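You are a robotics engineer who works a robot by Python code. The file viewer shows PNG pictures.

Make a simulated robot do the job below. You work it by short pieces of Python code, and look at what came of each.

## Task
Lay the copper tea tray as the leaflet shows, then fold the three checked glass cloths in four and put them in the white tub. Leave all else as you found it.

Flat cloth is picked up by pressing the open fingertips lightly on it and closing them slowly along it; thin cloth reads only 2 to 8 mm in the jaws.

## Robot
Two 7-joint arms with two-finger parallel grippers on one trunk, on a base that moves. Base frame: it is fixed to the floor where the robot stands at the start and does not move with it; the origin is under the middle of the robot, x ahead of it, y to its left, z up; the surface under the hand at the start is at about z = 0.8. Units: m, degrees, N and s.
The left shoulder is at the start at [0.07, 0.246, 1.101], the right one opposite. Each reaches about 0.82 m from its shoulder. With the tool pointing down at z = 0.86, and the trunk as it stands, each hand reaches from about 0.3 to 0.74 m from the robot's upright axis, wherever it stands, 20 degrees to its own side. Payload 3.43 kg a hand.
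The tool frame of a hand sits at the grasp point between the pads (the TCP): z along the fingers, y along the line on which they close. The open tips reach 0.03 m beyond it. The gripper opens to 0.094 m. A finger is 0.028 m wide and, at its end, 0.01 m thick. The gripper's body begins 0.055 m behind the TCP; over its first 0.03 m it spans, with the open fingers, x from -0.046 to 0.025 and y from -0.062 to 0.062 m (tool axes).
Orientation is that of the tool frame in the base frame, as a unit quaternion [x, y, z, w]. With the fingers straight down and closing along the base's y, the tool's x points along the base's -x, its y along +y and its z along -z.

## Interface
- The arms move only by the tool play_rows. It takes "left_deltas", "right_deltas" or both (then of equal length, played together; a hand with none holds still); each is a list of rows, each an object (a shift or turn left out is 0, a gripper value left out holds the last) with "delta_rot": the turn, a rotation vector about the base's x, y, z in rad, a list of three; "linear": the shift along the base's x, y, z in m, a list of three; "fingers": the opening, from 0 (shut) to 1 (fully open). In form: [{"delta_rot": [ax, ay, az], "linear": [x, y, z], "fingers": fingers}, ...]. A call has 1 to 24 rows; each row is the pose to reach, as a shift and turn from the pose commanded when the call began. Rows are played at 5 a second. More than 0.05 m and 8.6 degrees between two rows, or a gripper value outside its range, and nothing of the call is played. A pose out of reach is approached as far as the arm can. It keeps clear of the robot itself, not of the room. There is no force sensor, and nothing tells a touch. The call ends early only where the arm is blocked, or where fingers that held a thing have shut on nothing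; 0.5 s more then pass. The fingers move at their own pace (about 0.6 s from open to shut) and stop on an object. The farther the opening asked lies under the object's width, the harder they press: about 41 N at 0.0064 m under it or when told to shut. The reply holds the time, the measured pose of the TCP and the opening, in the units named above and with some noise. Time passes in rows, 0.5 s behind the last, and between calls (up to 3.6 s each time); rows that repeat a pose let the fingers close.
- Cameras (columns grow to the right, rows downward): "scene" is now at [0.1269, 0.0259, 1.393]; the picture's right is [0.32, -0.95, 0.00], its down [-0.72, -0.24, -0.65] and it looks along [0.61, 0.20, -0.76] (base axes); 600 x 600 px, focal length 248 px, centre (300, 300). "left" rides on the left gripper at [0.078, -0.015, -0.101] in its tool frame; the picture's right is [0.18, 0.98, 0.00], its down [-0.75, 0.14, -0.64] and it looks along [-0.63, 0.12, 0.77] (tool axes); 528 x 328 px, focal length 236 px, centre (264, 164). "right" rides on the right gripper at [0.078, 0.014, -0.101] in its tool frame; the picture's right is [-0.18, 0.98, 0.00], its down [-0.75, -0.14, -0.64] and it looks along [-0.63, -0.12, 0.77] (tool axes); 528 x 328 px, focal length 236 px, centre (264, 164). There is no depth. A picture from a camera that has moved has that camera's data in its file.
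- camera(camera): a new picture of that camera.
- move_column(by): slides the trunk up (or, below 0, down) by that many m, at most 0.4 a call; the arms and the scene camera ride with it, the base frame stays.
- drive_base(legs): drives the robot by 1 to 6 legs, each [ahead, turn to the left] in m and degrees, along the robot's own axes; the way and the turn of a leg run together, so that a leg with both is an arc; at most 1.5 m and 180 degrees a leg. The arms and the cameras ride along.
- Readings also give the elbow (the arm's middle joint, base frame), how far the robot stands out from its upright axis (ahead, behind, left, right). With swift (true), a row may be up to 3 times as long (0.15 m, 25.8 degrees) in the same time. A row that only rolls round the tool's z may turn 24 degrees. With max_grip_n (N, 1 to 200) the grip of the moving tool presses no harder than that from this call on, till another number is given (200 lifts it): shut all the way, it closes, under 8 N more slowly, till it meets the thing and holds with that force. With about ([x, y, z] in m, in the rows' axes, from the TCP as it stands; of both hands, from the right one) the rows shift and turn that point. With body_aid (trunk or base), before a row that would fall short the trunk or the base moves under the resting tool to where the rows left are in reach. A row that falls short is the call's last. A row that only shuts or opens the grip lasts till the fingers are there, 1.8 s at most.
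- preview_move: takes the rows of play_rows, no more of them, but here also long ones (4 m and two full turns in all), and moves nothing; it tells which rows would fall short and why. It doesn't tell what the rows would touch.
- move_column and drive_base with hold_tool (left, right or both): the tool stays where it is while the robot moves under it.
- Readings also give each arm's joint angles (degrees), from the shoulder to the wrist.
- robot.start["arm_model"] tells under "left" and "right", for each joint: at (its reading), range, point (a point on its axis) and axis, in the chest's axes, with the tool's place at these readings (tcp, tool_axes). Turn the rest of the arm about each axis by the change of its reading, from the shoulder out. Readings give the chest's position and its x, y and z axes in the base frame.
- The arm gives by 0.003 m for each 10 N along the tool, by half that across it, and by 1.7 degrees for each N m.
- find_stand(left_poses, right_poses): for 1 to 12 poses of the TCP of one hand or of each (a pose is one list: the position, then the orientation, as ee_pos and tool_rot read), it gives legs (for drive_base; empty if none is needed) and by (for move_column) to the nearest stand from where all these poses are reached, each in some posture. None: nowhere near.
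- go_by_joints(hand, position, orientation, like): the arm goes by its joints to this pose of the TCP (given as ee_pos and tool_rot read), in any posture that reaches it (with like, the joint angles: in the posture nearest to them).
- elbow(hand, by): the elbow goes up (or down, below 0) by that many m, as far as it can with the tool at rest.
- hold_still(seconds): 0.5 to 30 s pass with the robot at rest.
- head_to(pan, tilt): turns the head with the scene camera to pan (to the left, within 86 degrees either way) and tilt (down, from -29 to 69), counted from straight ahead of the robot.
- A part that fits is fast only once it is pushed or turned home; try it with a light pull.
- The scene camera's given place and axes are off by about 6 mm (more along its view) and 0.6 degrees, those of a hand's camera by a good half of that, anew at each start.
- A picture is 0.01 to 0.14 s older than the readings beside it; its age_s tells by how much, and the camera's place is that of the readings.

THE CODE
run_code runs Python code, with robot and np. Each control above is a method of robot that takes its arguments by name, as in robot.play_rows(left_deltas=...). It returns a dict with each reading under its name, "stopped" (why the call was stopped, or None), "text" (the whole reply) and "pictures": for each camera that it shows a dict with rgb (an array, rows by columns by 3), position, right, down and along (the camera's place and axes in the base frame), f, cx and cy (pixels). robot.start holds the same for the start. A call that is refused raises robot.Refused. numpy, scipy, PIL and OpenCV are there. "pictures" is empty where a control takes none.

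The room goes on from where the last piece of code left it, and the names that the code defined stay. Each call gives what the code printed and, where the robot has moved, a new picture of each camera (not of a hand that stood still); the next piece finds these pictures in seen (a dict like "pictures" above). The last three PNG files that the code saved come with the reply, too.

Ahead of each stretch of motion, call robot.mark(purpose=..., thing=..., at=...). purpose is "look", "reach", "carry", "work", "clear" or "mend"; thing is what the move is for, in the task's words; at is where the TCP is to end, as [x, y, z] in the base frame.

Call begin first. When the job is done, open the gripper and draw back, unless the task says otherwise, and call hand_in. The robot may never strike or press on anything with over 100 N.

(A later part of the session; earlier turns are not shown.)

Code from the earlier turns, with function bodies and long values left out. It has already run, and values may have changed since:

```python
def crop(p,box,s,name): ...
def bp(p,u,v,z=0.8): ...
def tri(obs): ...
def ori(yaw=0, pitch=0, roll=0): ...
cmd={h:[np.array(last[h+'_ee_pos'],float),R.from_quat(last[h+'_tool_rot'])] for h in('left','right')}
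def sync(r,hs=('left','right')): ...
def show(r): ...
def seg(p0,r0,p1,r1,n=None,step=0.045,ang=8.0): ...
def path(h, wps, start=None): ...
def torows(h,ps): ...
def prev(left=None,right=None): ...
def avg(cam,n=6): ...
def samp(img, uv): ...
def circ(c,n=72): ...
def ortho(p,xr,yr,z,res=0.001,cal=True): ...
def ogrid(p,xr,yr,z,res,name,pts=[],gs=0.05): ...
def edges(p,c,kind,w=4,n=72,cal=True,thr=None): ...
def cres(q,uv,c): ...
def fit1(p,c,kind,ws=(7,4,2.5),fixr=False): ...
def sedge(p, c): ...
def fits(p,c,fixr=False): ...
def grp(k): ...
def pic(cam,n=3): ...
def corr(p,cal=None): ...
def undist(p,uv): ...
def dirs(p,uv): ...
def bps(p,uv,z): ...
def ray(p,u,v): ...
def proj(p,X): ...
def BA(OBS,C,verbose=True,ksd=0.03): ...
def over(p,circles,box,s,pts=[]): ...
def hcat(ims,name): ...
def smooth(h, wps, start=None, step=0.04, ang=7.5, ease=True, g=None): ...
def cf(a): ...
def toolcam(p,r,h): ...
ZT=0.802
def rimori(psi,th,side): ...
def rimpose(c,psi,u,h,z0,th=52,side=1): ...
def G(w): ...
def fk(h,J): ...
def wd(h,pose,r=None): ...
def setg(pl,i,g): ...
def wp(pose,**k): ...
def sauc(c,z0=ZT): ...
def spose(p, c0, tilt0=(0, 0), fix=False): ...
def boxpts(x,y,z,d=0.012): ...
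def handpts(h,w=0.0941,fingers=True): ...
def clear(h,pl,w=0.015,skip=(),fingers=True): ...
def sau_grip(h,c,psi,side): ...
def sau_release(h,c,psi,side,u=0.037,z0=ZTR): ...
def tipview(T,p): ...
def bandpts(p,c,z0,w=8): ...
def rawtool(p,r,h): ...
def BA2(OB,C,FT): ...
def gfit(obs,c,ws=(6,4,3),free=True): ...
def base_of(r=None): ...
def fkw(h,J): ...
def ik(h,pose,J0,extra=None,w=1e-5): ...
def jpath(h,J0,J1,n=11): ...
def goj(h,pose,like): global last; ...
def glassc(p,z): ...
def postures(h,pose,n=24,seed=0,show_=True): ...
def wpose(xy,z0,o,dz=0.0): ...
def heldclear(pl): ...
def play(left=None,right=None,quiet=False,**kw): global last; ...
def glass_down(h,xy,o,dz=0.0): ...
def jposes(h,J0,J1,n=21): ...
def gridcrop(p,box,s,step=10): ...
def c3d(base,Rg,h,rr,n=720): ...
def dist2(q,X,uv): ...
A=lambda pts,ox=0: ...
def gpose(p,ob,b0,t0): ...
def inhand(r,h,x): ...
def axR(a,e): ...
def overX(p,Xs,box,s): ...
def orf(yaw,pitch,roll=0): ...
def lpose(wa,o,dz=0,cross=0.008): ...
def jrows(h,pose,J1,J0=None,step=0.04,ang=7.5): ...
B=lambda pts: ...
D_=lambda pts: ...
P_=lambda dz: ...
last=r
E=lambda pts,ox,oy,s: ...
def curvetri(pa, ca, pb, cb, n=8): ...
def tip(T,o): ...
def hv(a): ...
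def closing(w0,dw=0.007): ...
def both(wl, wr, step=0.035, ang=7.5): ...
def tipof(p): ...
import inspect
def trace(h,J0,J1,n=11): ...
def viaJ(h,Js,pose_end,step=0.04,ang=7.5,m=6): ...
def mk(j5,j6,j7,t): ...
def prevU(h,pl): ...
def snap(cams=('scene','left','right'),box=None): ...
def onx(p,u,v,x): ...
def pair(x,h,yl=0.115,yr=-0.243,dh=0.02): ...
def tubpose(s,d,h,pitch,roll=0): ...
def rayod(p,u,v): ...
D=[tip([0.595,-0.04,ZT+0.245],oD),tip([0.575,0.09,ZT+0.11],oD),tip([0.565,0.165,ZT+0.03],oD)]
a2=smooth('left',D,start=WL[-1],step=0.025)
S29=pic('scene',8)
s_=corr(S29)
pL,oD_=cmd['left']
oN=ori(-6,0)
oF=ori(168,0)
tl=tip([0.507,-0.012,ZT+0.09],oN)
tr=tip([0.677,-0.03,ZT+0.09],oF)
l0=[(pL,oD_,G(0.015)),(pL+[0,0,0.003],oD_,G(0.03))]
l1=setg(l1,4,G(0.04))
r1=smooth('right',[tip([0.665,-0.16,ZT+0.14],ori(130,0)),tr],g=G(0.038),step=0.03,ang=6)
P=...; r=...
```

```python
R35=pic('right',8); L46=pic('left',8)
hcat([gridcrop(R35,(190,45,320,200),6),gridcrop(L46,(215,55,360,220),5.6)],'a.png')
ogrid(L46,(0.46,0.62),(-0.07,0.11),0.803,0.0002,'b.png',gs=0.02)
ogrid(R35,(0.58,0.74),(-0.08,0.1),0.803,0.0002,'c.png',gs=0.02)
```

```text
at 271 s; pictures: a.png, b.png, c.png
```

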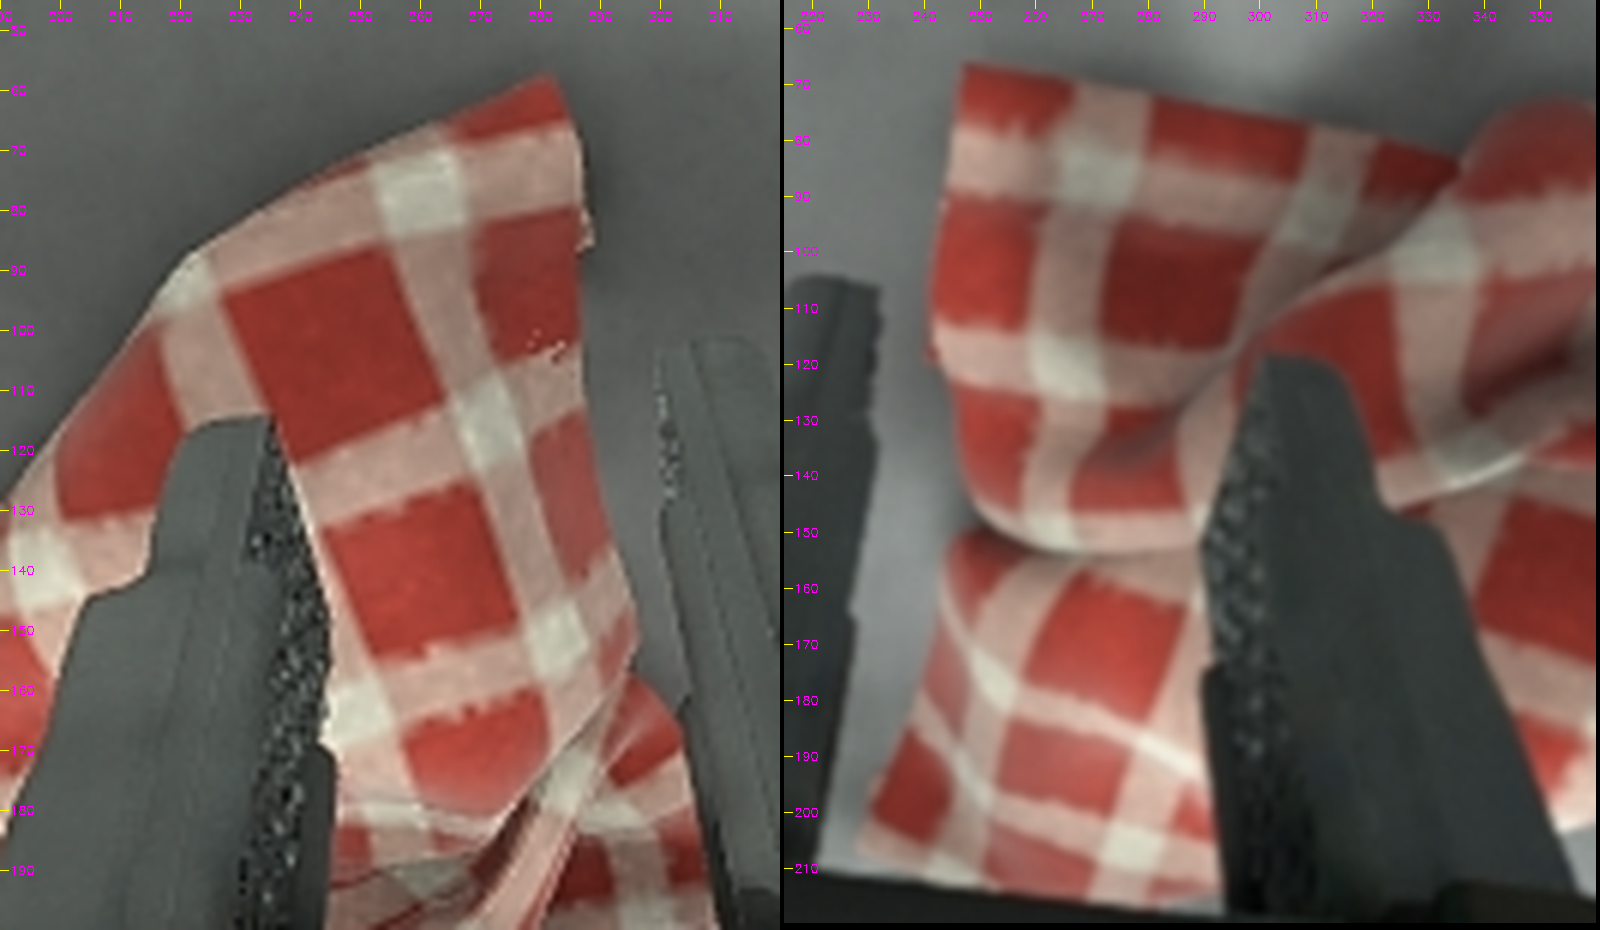

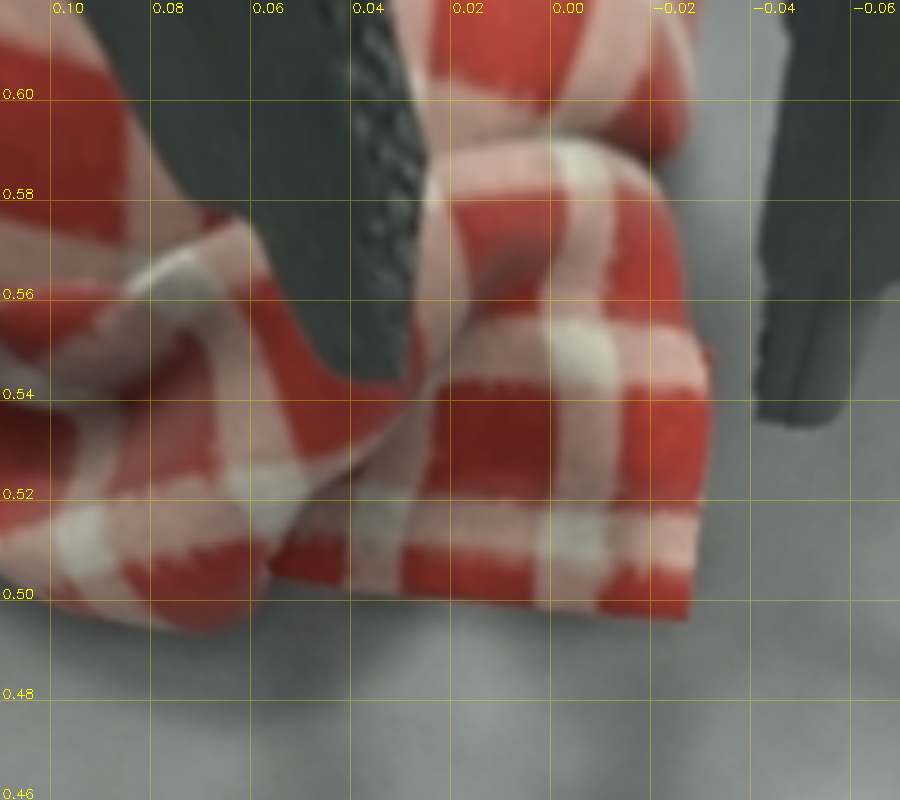

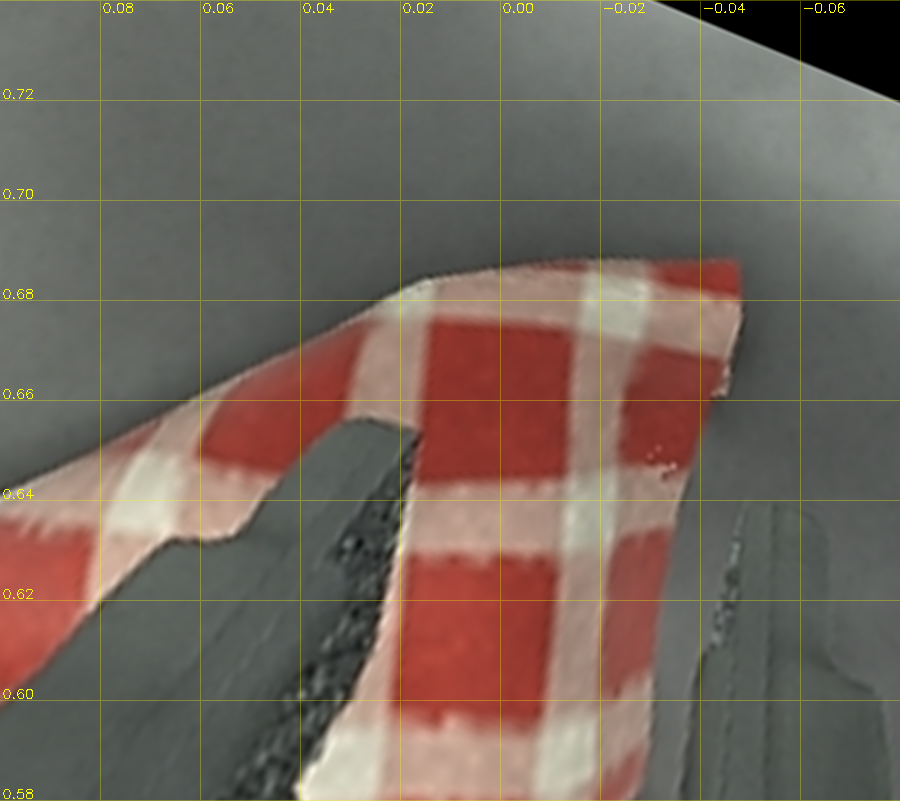

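```python
a,b=corr(R35),corr(L46)
for n,u,v in [('#9 edge',(287,73),(229.5,204)),('#8 edge',(287.3,108),(238,189)),('#7 edge',(294.5,141),(243.5,163.5)),('#8x1',(272,115),(249.5,197.5)),('#7x1',(283,151),(252.5,176)),('#7x2',(249,164),(285,190))]:
    X,e=tri([(a,*u),(b,*v)]); print(n,X.round(3),np.round(e,4))
```

```text
#9 edge [ 0.676 -0.046  0.81 ] [0.0016 0.0016]
#8 edge [ 0.644 -0.035  0.812] [0.0019 0.0019]
#7 edge [ 0.603 -0.029  0.81 ] [0.002 0.002]
#8x1 [ 0.648 -0.02   0.821] [0.0021 0.0021]
#7x1 [ 0.607 -0.017  0.826] [0.0012 0.0012]
#7x2 [0.613 0.019 0.839] [0.0019 0.0019]
at 271 s; pictures: none, as the robot has not moved
```

```python
oF=ori(172,0)
g=tip([0.627,-0.023,ZT-0.001],oF)
pr_=smooth('right',[tip([0.632,-0.024,ZT+0.05],oF),g],step=0.028)
tl=tip([0.50,0.10,ZT+0.13],ori(-30,0))
pl_=smooth('left',[tl],step=0.04)
print(len(pr_),len(pl_))
pr_=[(cmd['right'][0],cmd['right'][1],None)]+pr_
pr_+=path('right',closing(0.038),start=g)
r=prev(left=pl_,right=pr_)
if 'every row' in r['text']:
    robot.mark(purpose='mend',thing='red checked glass cloth',at=[float(x) for x in g[0]])
    r=play(left=pl_,right=pr_)
    P=snap(box=(200,270,380,400))
```

```text
5 5
every row is in reach
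t 275.0 stopped None
  left [0.4995, 0.0993, 0.9626] err [-0.0005 -0.0007  0.0006] 0.2deg w 0.0395 J [84.8, 45.2, 86.5, 132.1, -64.3, -105.5, 90.5] el [0.453, 0.431, 1.173]
  right [0.6273, -0.0227, 0.8324] err [0.0003 0.0003 0.0014] 0.4deg w 0.0022 J [101.4, 7.3, 47.0, 89.2, 90.2, 57.7, 64.3] el [0.518, -0.261, 1.233]
at 275 s; pictures: scene, right, left, s.png, l.png, r.png
```

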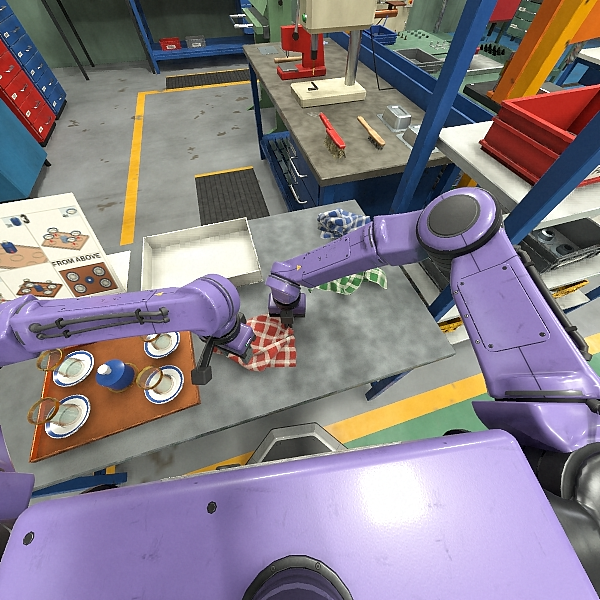

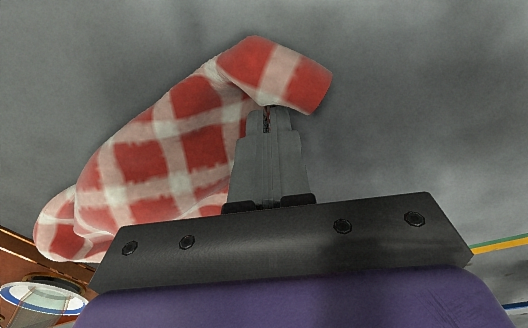

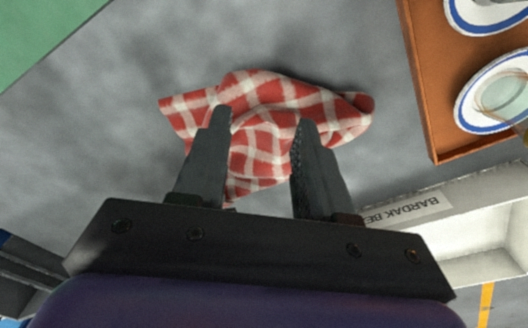

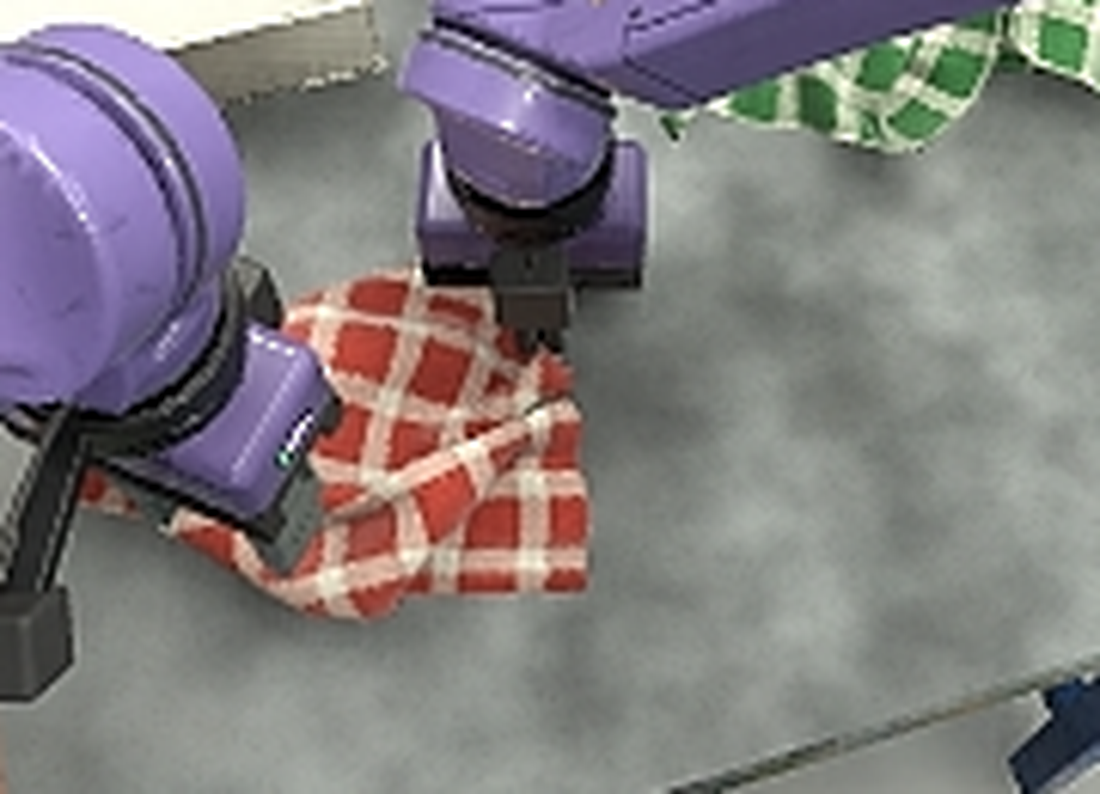

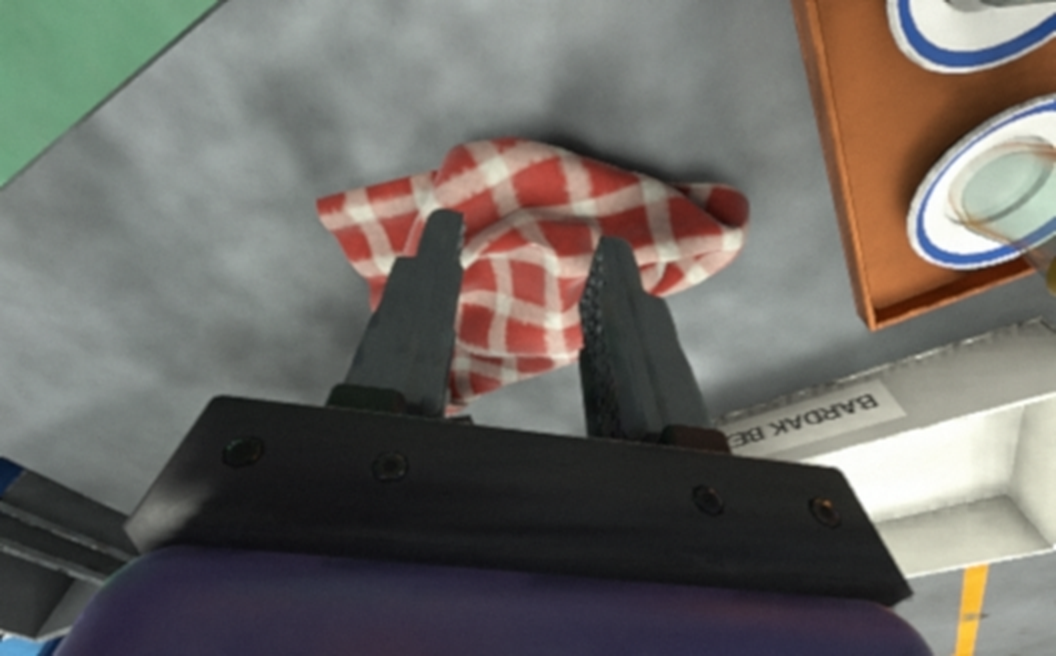

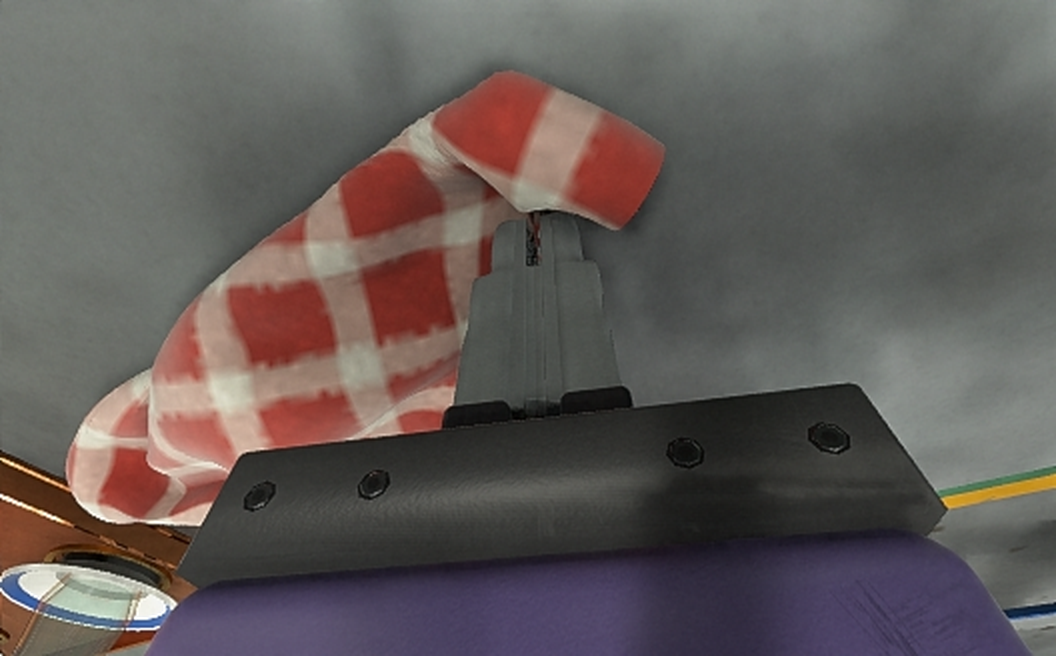

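```python
t=tip([0.63,-0.07,ZT+0.11],ori(160,0))
pr_=smooth('right',[tip([0.627,-0.03,ZT+0.05],oF),t],step=0.03)
robot.mark(purpose='mend',thing='red checked glass cloth',at=[float(x) for x in t[0]])
r=play(right=pr_)
P=snap(box=(200,260,380,400))
```

```text
t 276.8 stopped None
  left [0.4999, 0.0994, 0.9624] err [-0.0001 -0.0006  0.0004] 0.1deg w 0.0395 J [84.8, 45.3, 86.5, 132.1, -64.3, -105.5, 90.5] el [0.453, 0.431, 1.173]
  right [0.6301, -0.0699, 0.942] err [ 0.0001  0.0001 -0.    ] 0.4deg w 0.0022 J [116.7, 19.8, 49.4, 101.8, 94.1, 66.8, 67.8] el [0.489, -0.323, 1.304]
at 277 s; pictures: scene, right, s.png, l.png, r.png
```

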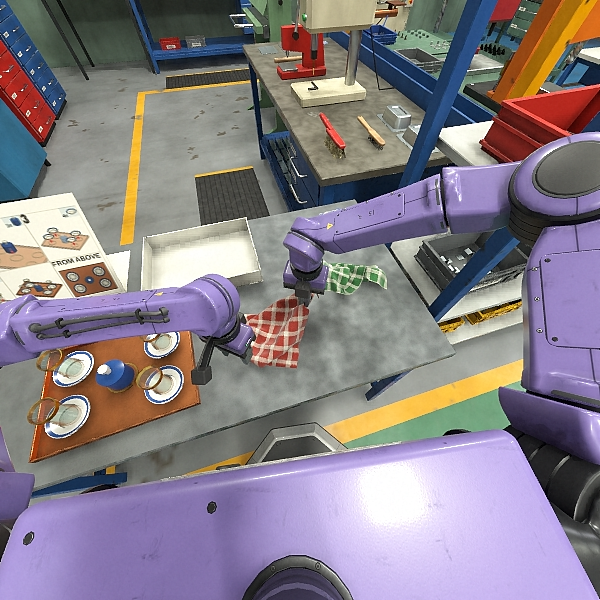

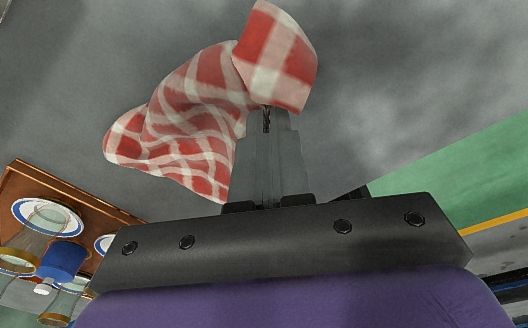

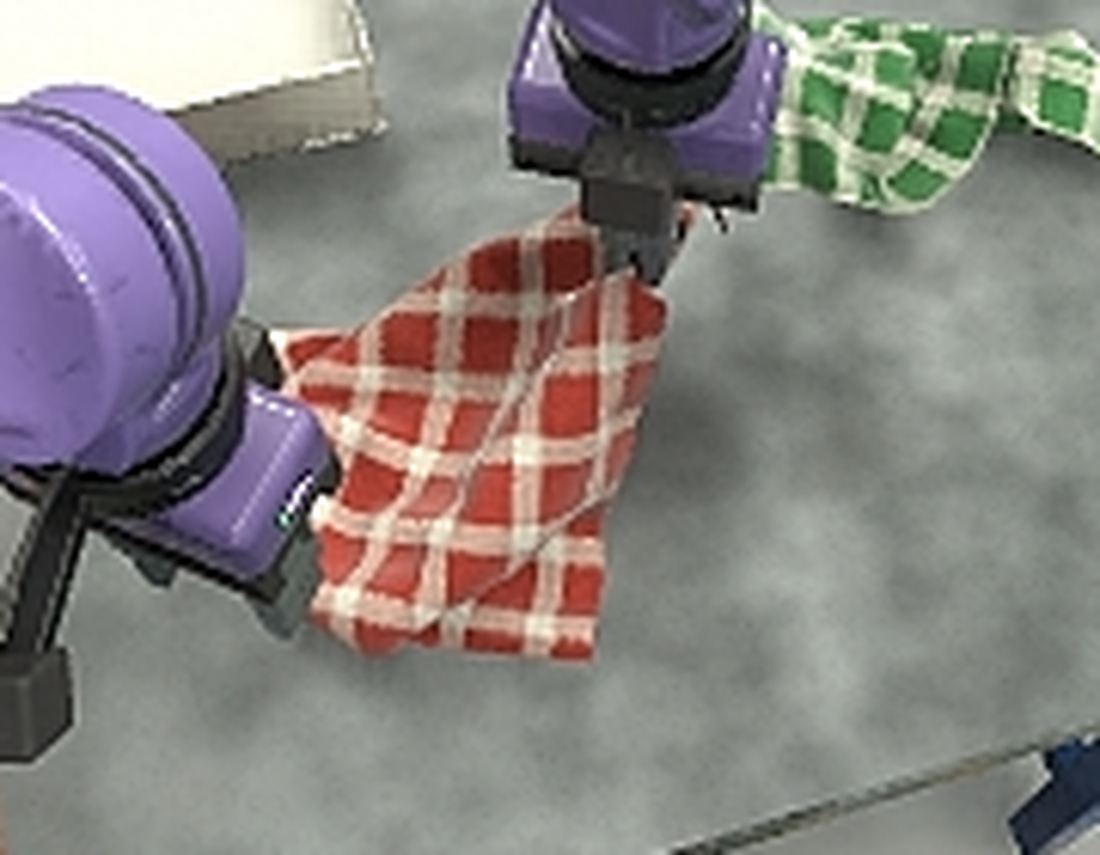

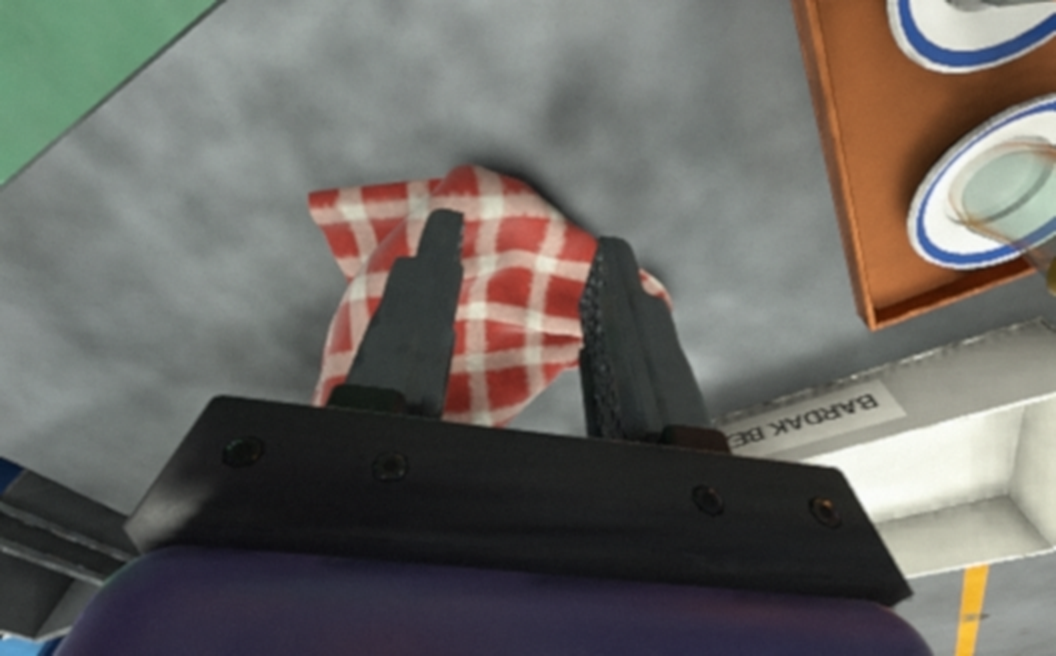

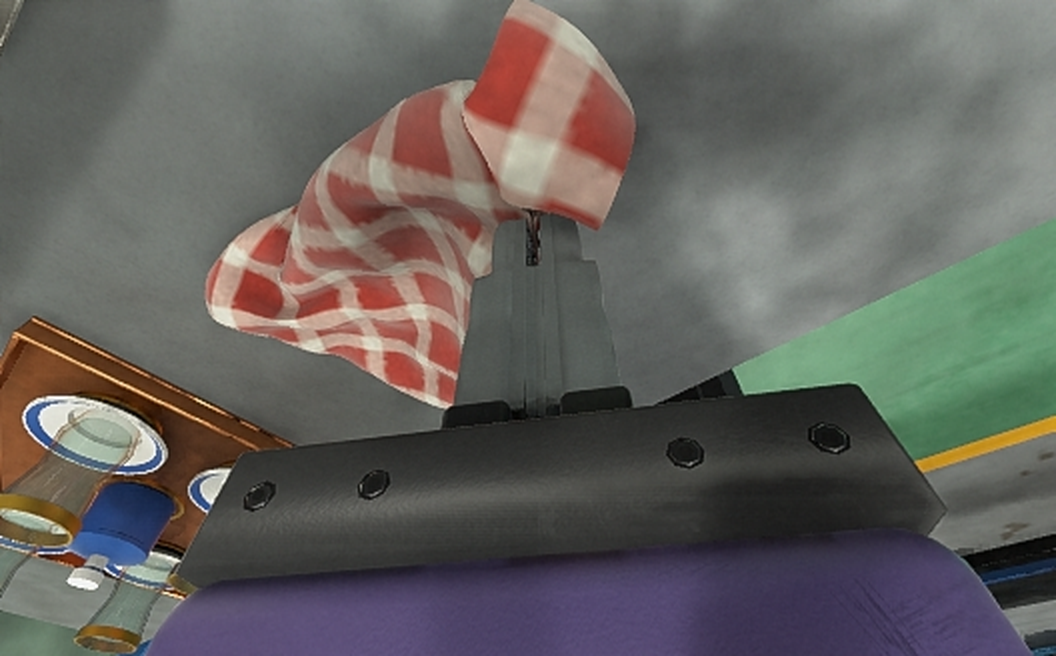

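```python
t=tip([0.695,-0.19,ZT+0.24],ori(140,0))
pr_=smooth('right',[t],step=0.028)
r=prev(right=pr_)
if 'every row' in r['text']:
    robot.mark(purpose='mend',thing='red checked glass cloth',at=[float(x) for x in t[0]])
    r=play(right=pr_)
    P=snap(box=(220,230,400,400))
```

```text
every row is in reach
t 279.0 stopped None
  left [0.4999, 0.0993, 0.9624] err [-0.0001 -0.0007  0.0004] 0.1deg w 0.0395 J [84.8, 45.2, 86.5, 132.1, -64.4, -105.4, 90.4] el [0.453, 0.431, 1.173]
  right [0.6951, -0.1898, 1.0717] err [ 0.0001  0.0002 -0.0003] 0.3deg w 0.0022 J [131.9, 32.1, 44.4, 93.1, 100.5, 85.4, 56.0] el [0.435, -0.382, 1.351]
at 280 s; pictures: scene, right, s.png, l.png, r.png
```

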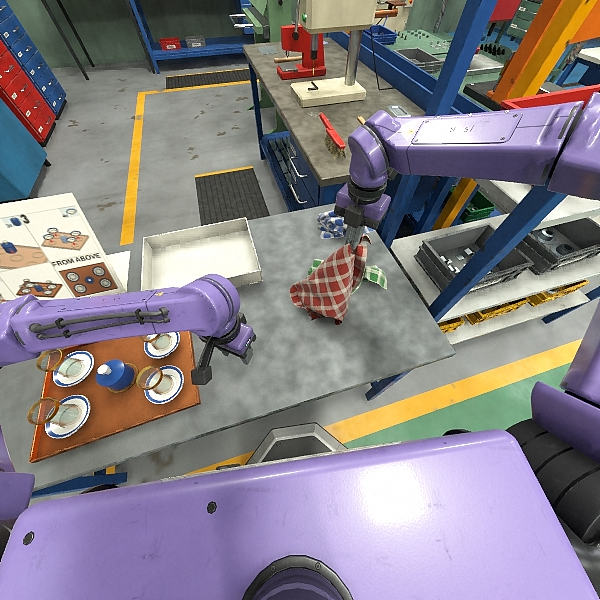

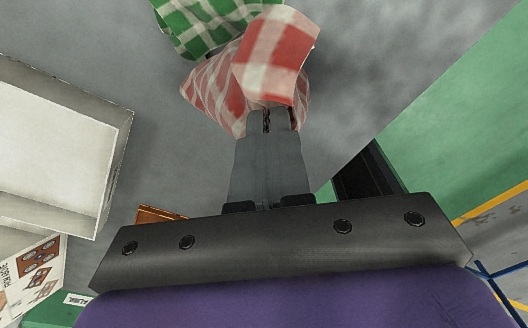

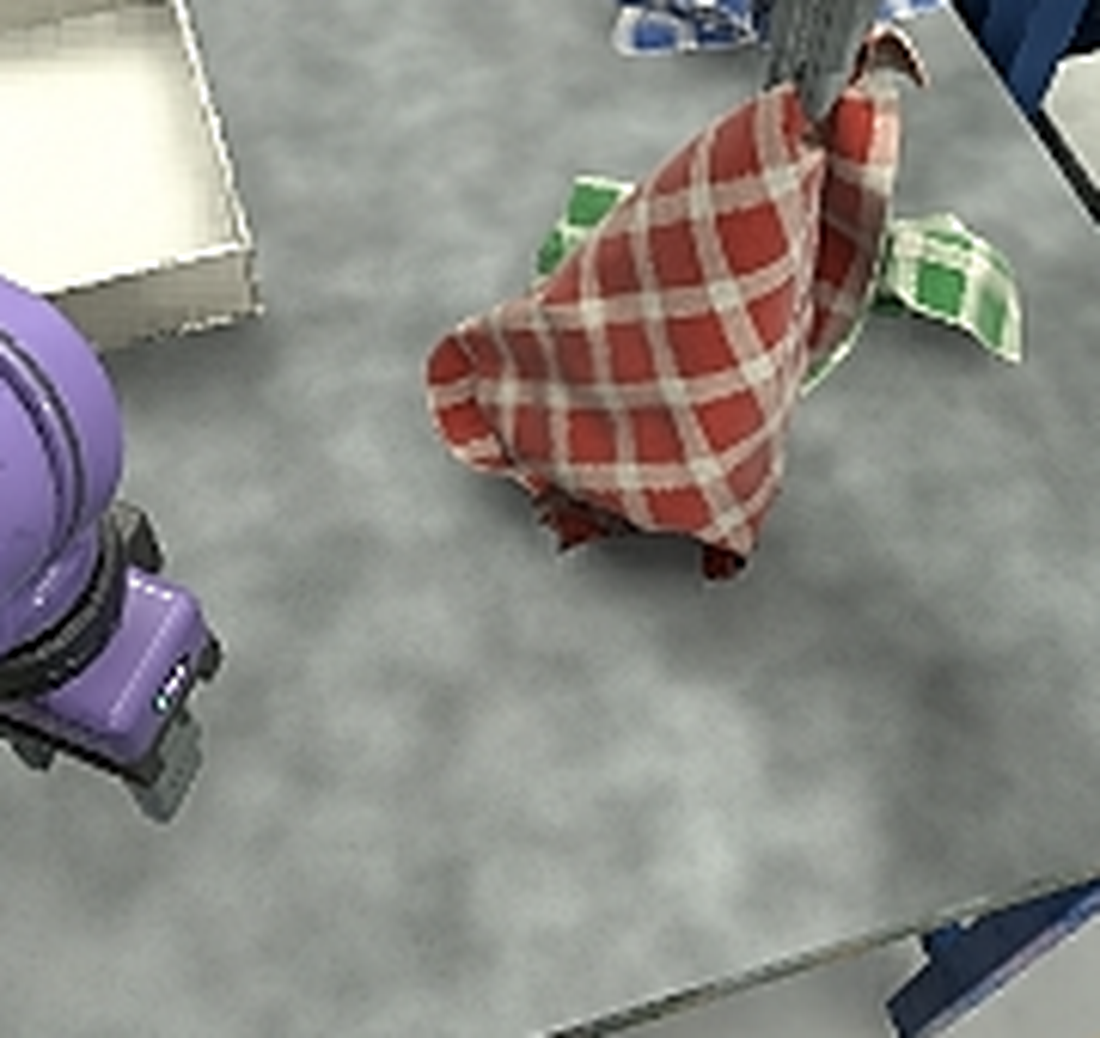

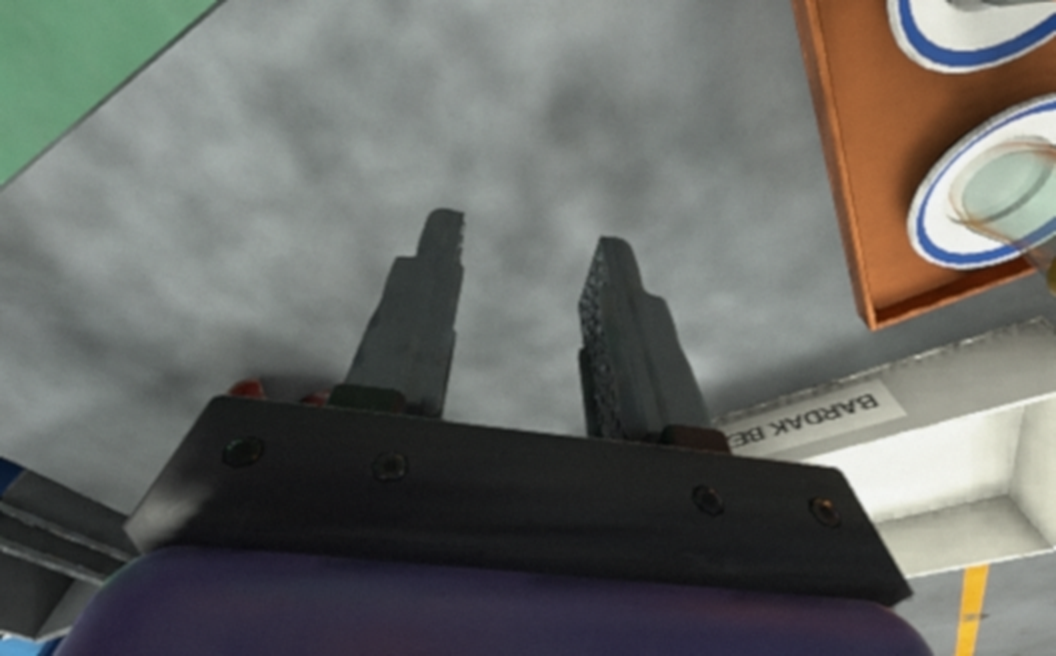

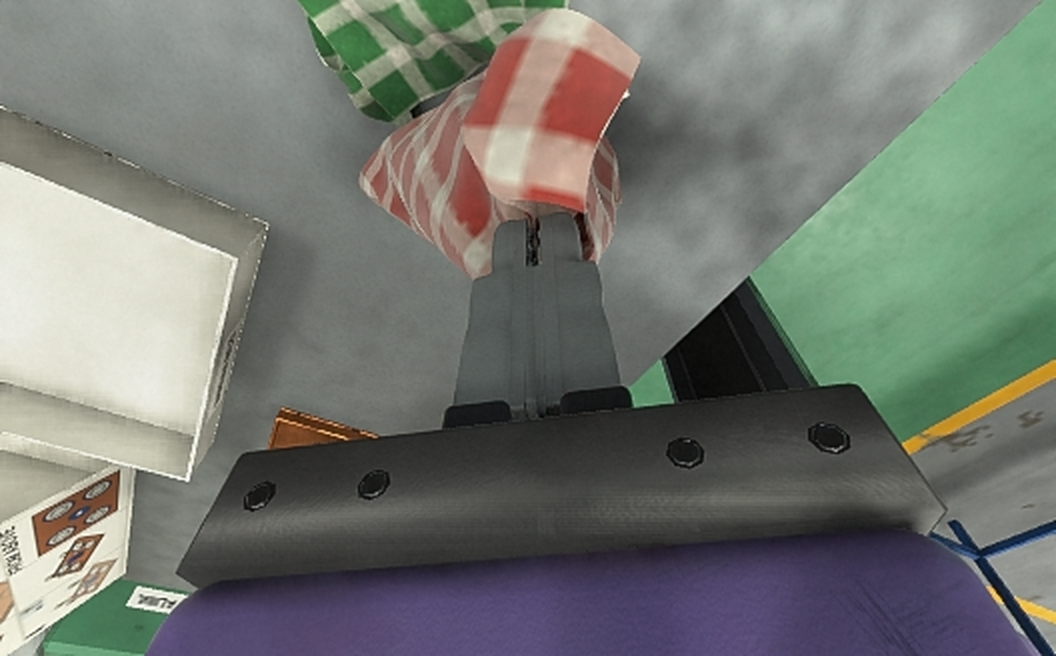

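```python
W=[tip([0.68,-0.15,ZT+0.36],ori(125,0)),tip([0.61,0.0,ZT+0.43],ori(95,0))]
pr_=smooth('right',W,step=0.03)
tl=tip([0.56,0.19,ZT+0.16],ori(-80,0))
pl_=smooth('left',[tl],step=0.03)
r=prev(left=pl_,right=pr_); clear('left',pl_)
J=last['right_joint angles']
for w in W:
    J,e=ik('right',w,J); print(J.round(0),round(e,4),fkw('right',J)[2][3].round(3))
if 'every row' in r['text']:
    robot.mark(purpose='mend',thing='red checked glass cloth',at=[float(x) for x in W[-1][0]])
    r=play(left=pl_,right=pr_)
```

```text
every row is in reach
left clear {} wd 0.311 0.336 n 8
[142.  26.  48.  86. 105. 101.  64.] 0.0 [ 0.412 -0.351  1.397]
[149.   7.  57.  79. 116. 107. 103.] 0.0 [ 0.394 -0.257  1.435]
t 282.8 stopped None
  left [0.5599, 0.1894, 0.9918] err [-0.0001 -0.0006 -0.0002] 0.2deg w 0.0395 J [81.7, 60.1, 96.3, 126.5, -57.1, -112.0, 22.6] el [0.397, 0.483, 1.174]
  right [0.6101, -0.0001, 1.2621] err [ 0.0001 -0.0001  0.0001] 0.3deg w 0.0022 J [147.6, 8.0, 58.7, 79.0, 114.2, 107.9, 104.0] el [0.399, -0.261, 1.432]
at 283 s; pictures: scene, right, left
```

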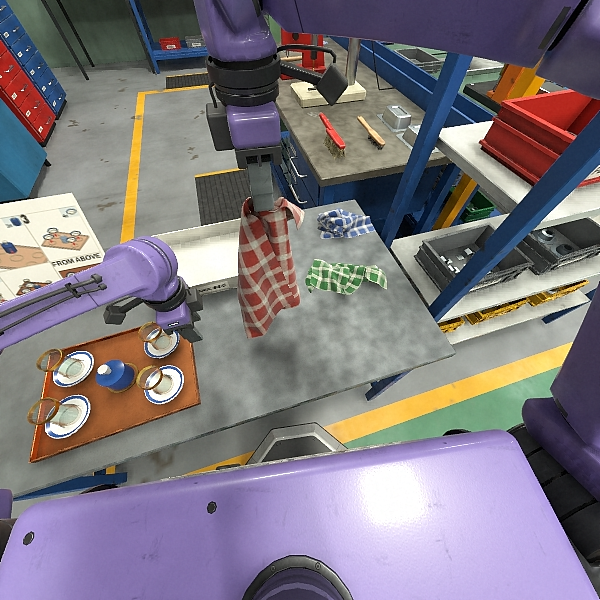

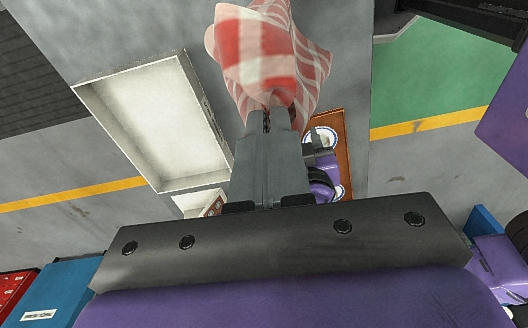

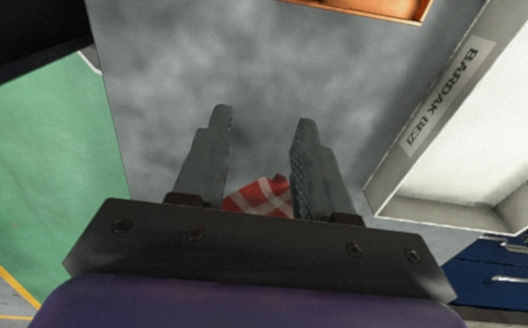

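```python
P=snap(box=(200,130,400,380))
```

```text
at 286 s; pictures: s.png, l.png, r.png
```

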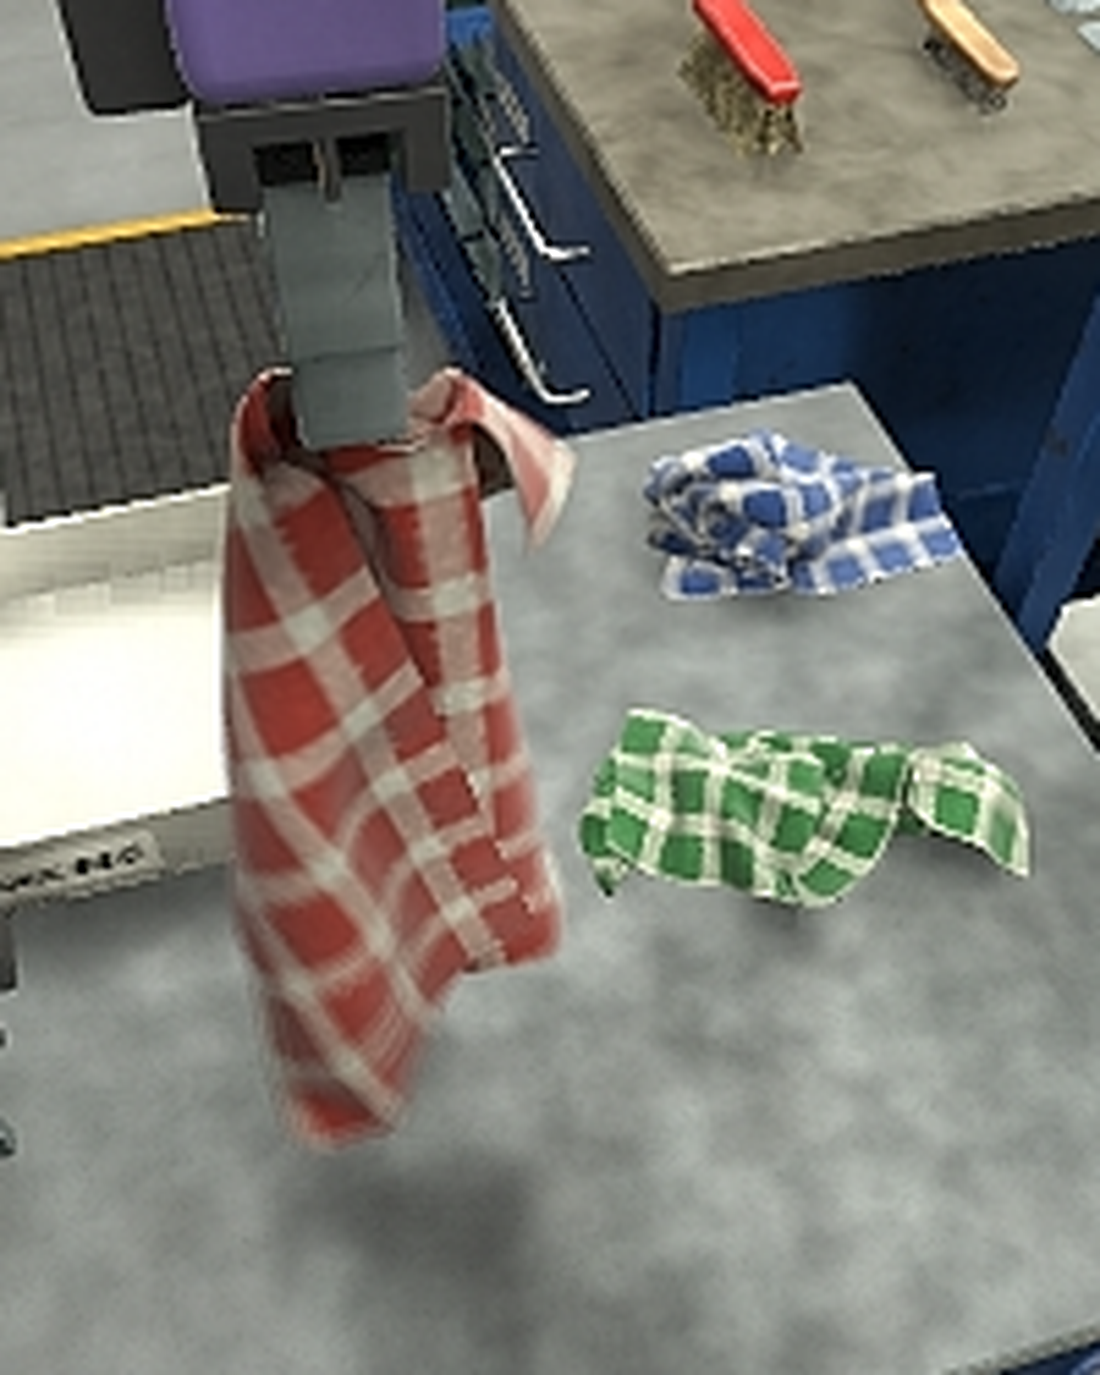

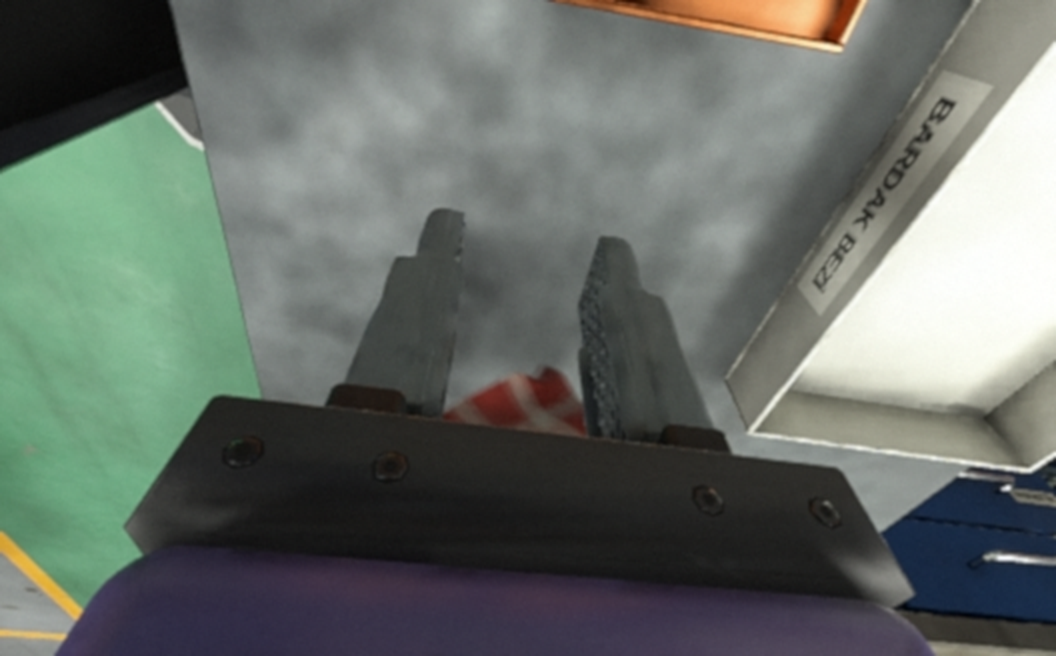

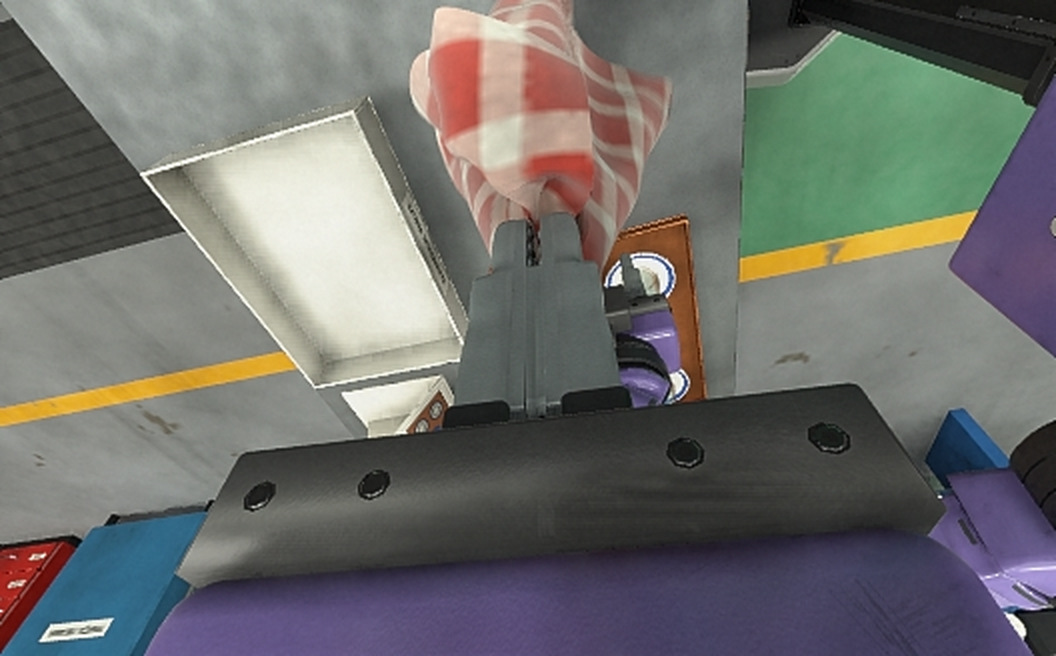

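```python
W=[tip([0.605,-0.06,ZT+0.39],ori(95,0)),tip([0.60,-0.20,ZT+0.265],ori(95,0))]
pr_=smooth('right',W,step=0.022)
r=prev(right=pr_)
if 'every row' in r['text']:
    robot.mark(purpose='mend',thing='red checked glass cloth',at=[float(x) for x in W[-1][0]])
    r=play(right=pr_)
    P=snap(box=(230,220,410,400))
```

```text
every row is in reach
t 292.3 stopped None
  left [0.56, 0.1895, 0.9924] err [ 0.     -0.0005  0.0004] 0.2deg w 0.0395 J [81.9, 60.1, 96.3, 126.5, -56.8, -112.1, 22.7] el [0.397, 0.483, 1.174]
  right [0.6001, -0.1996, 1.0968] err [ 0.0001  0.0004 -0.0002] 0.3deg w 0.0022 J [149.1, 41.7, 38.3, 115.8, 101.7, 84.1, 108.9] el [0.367, -0.425, 1.379]
at 294 s; pictures: scene, right, s.png, l.png, r.png
```

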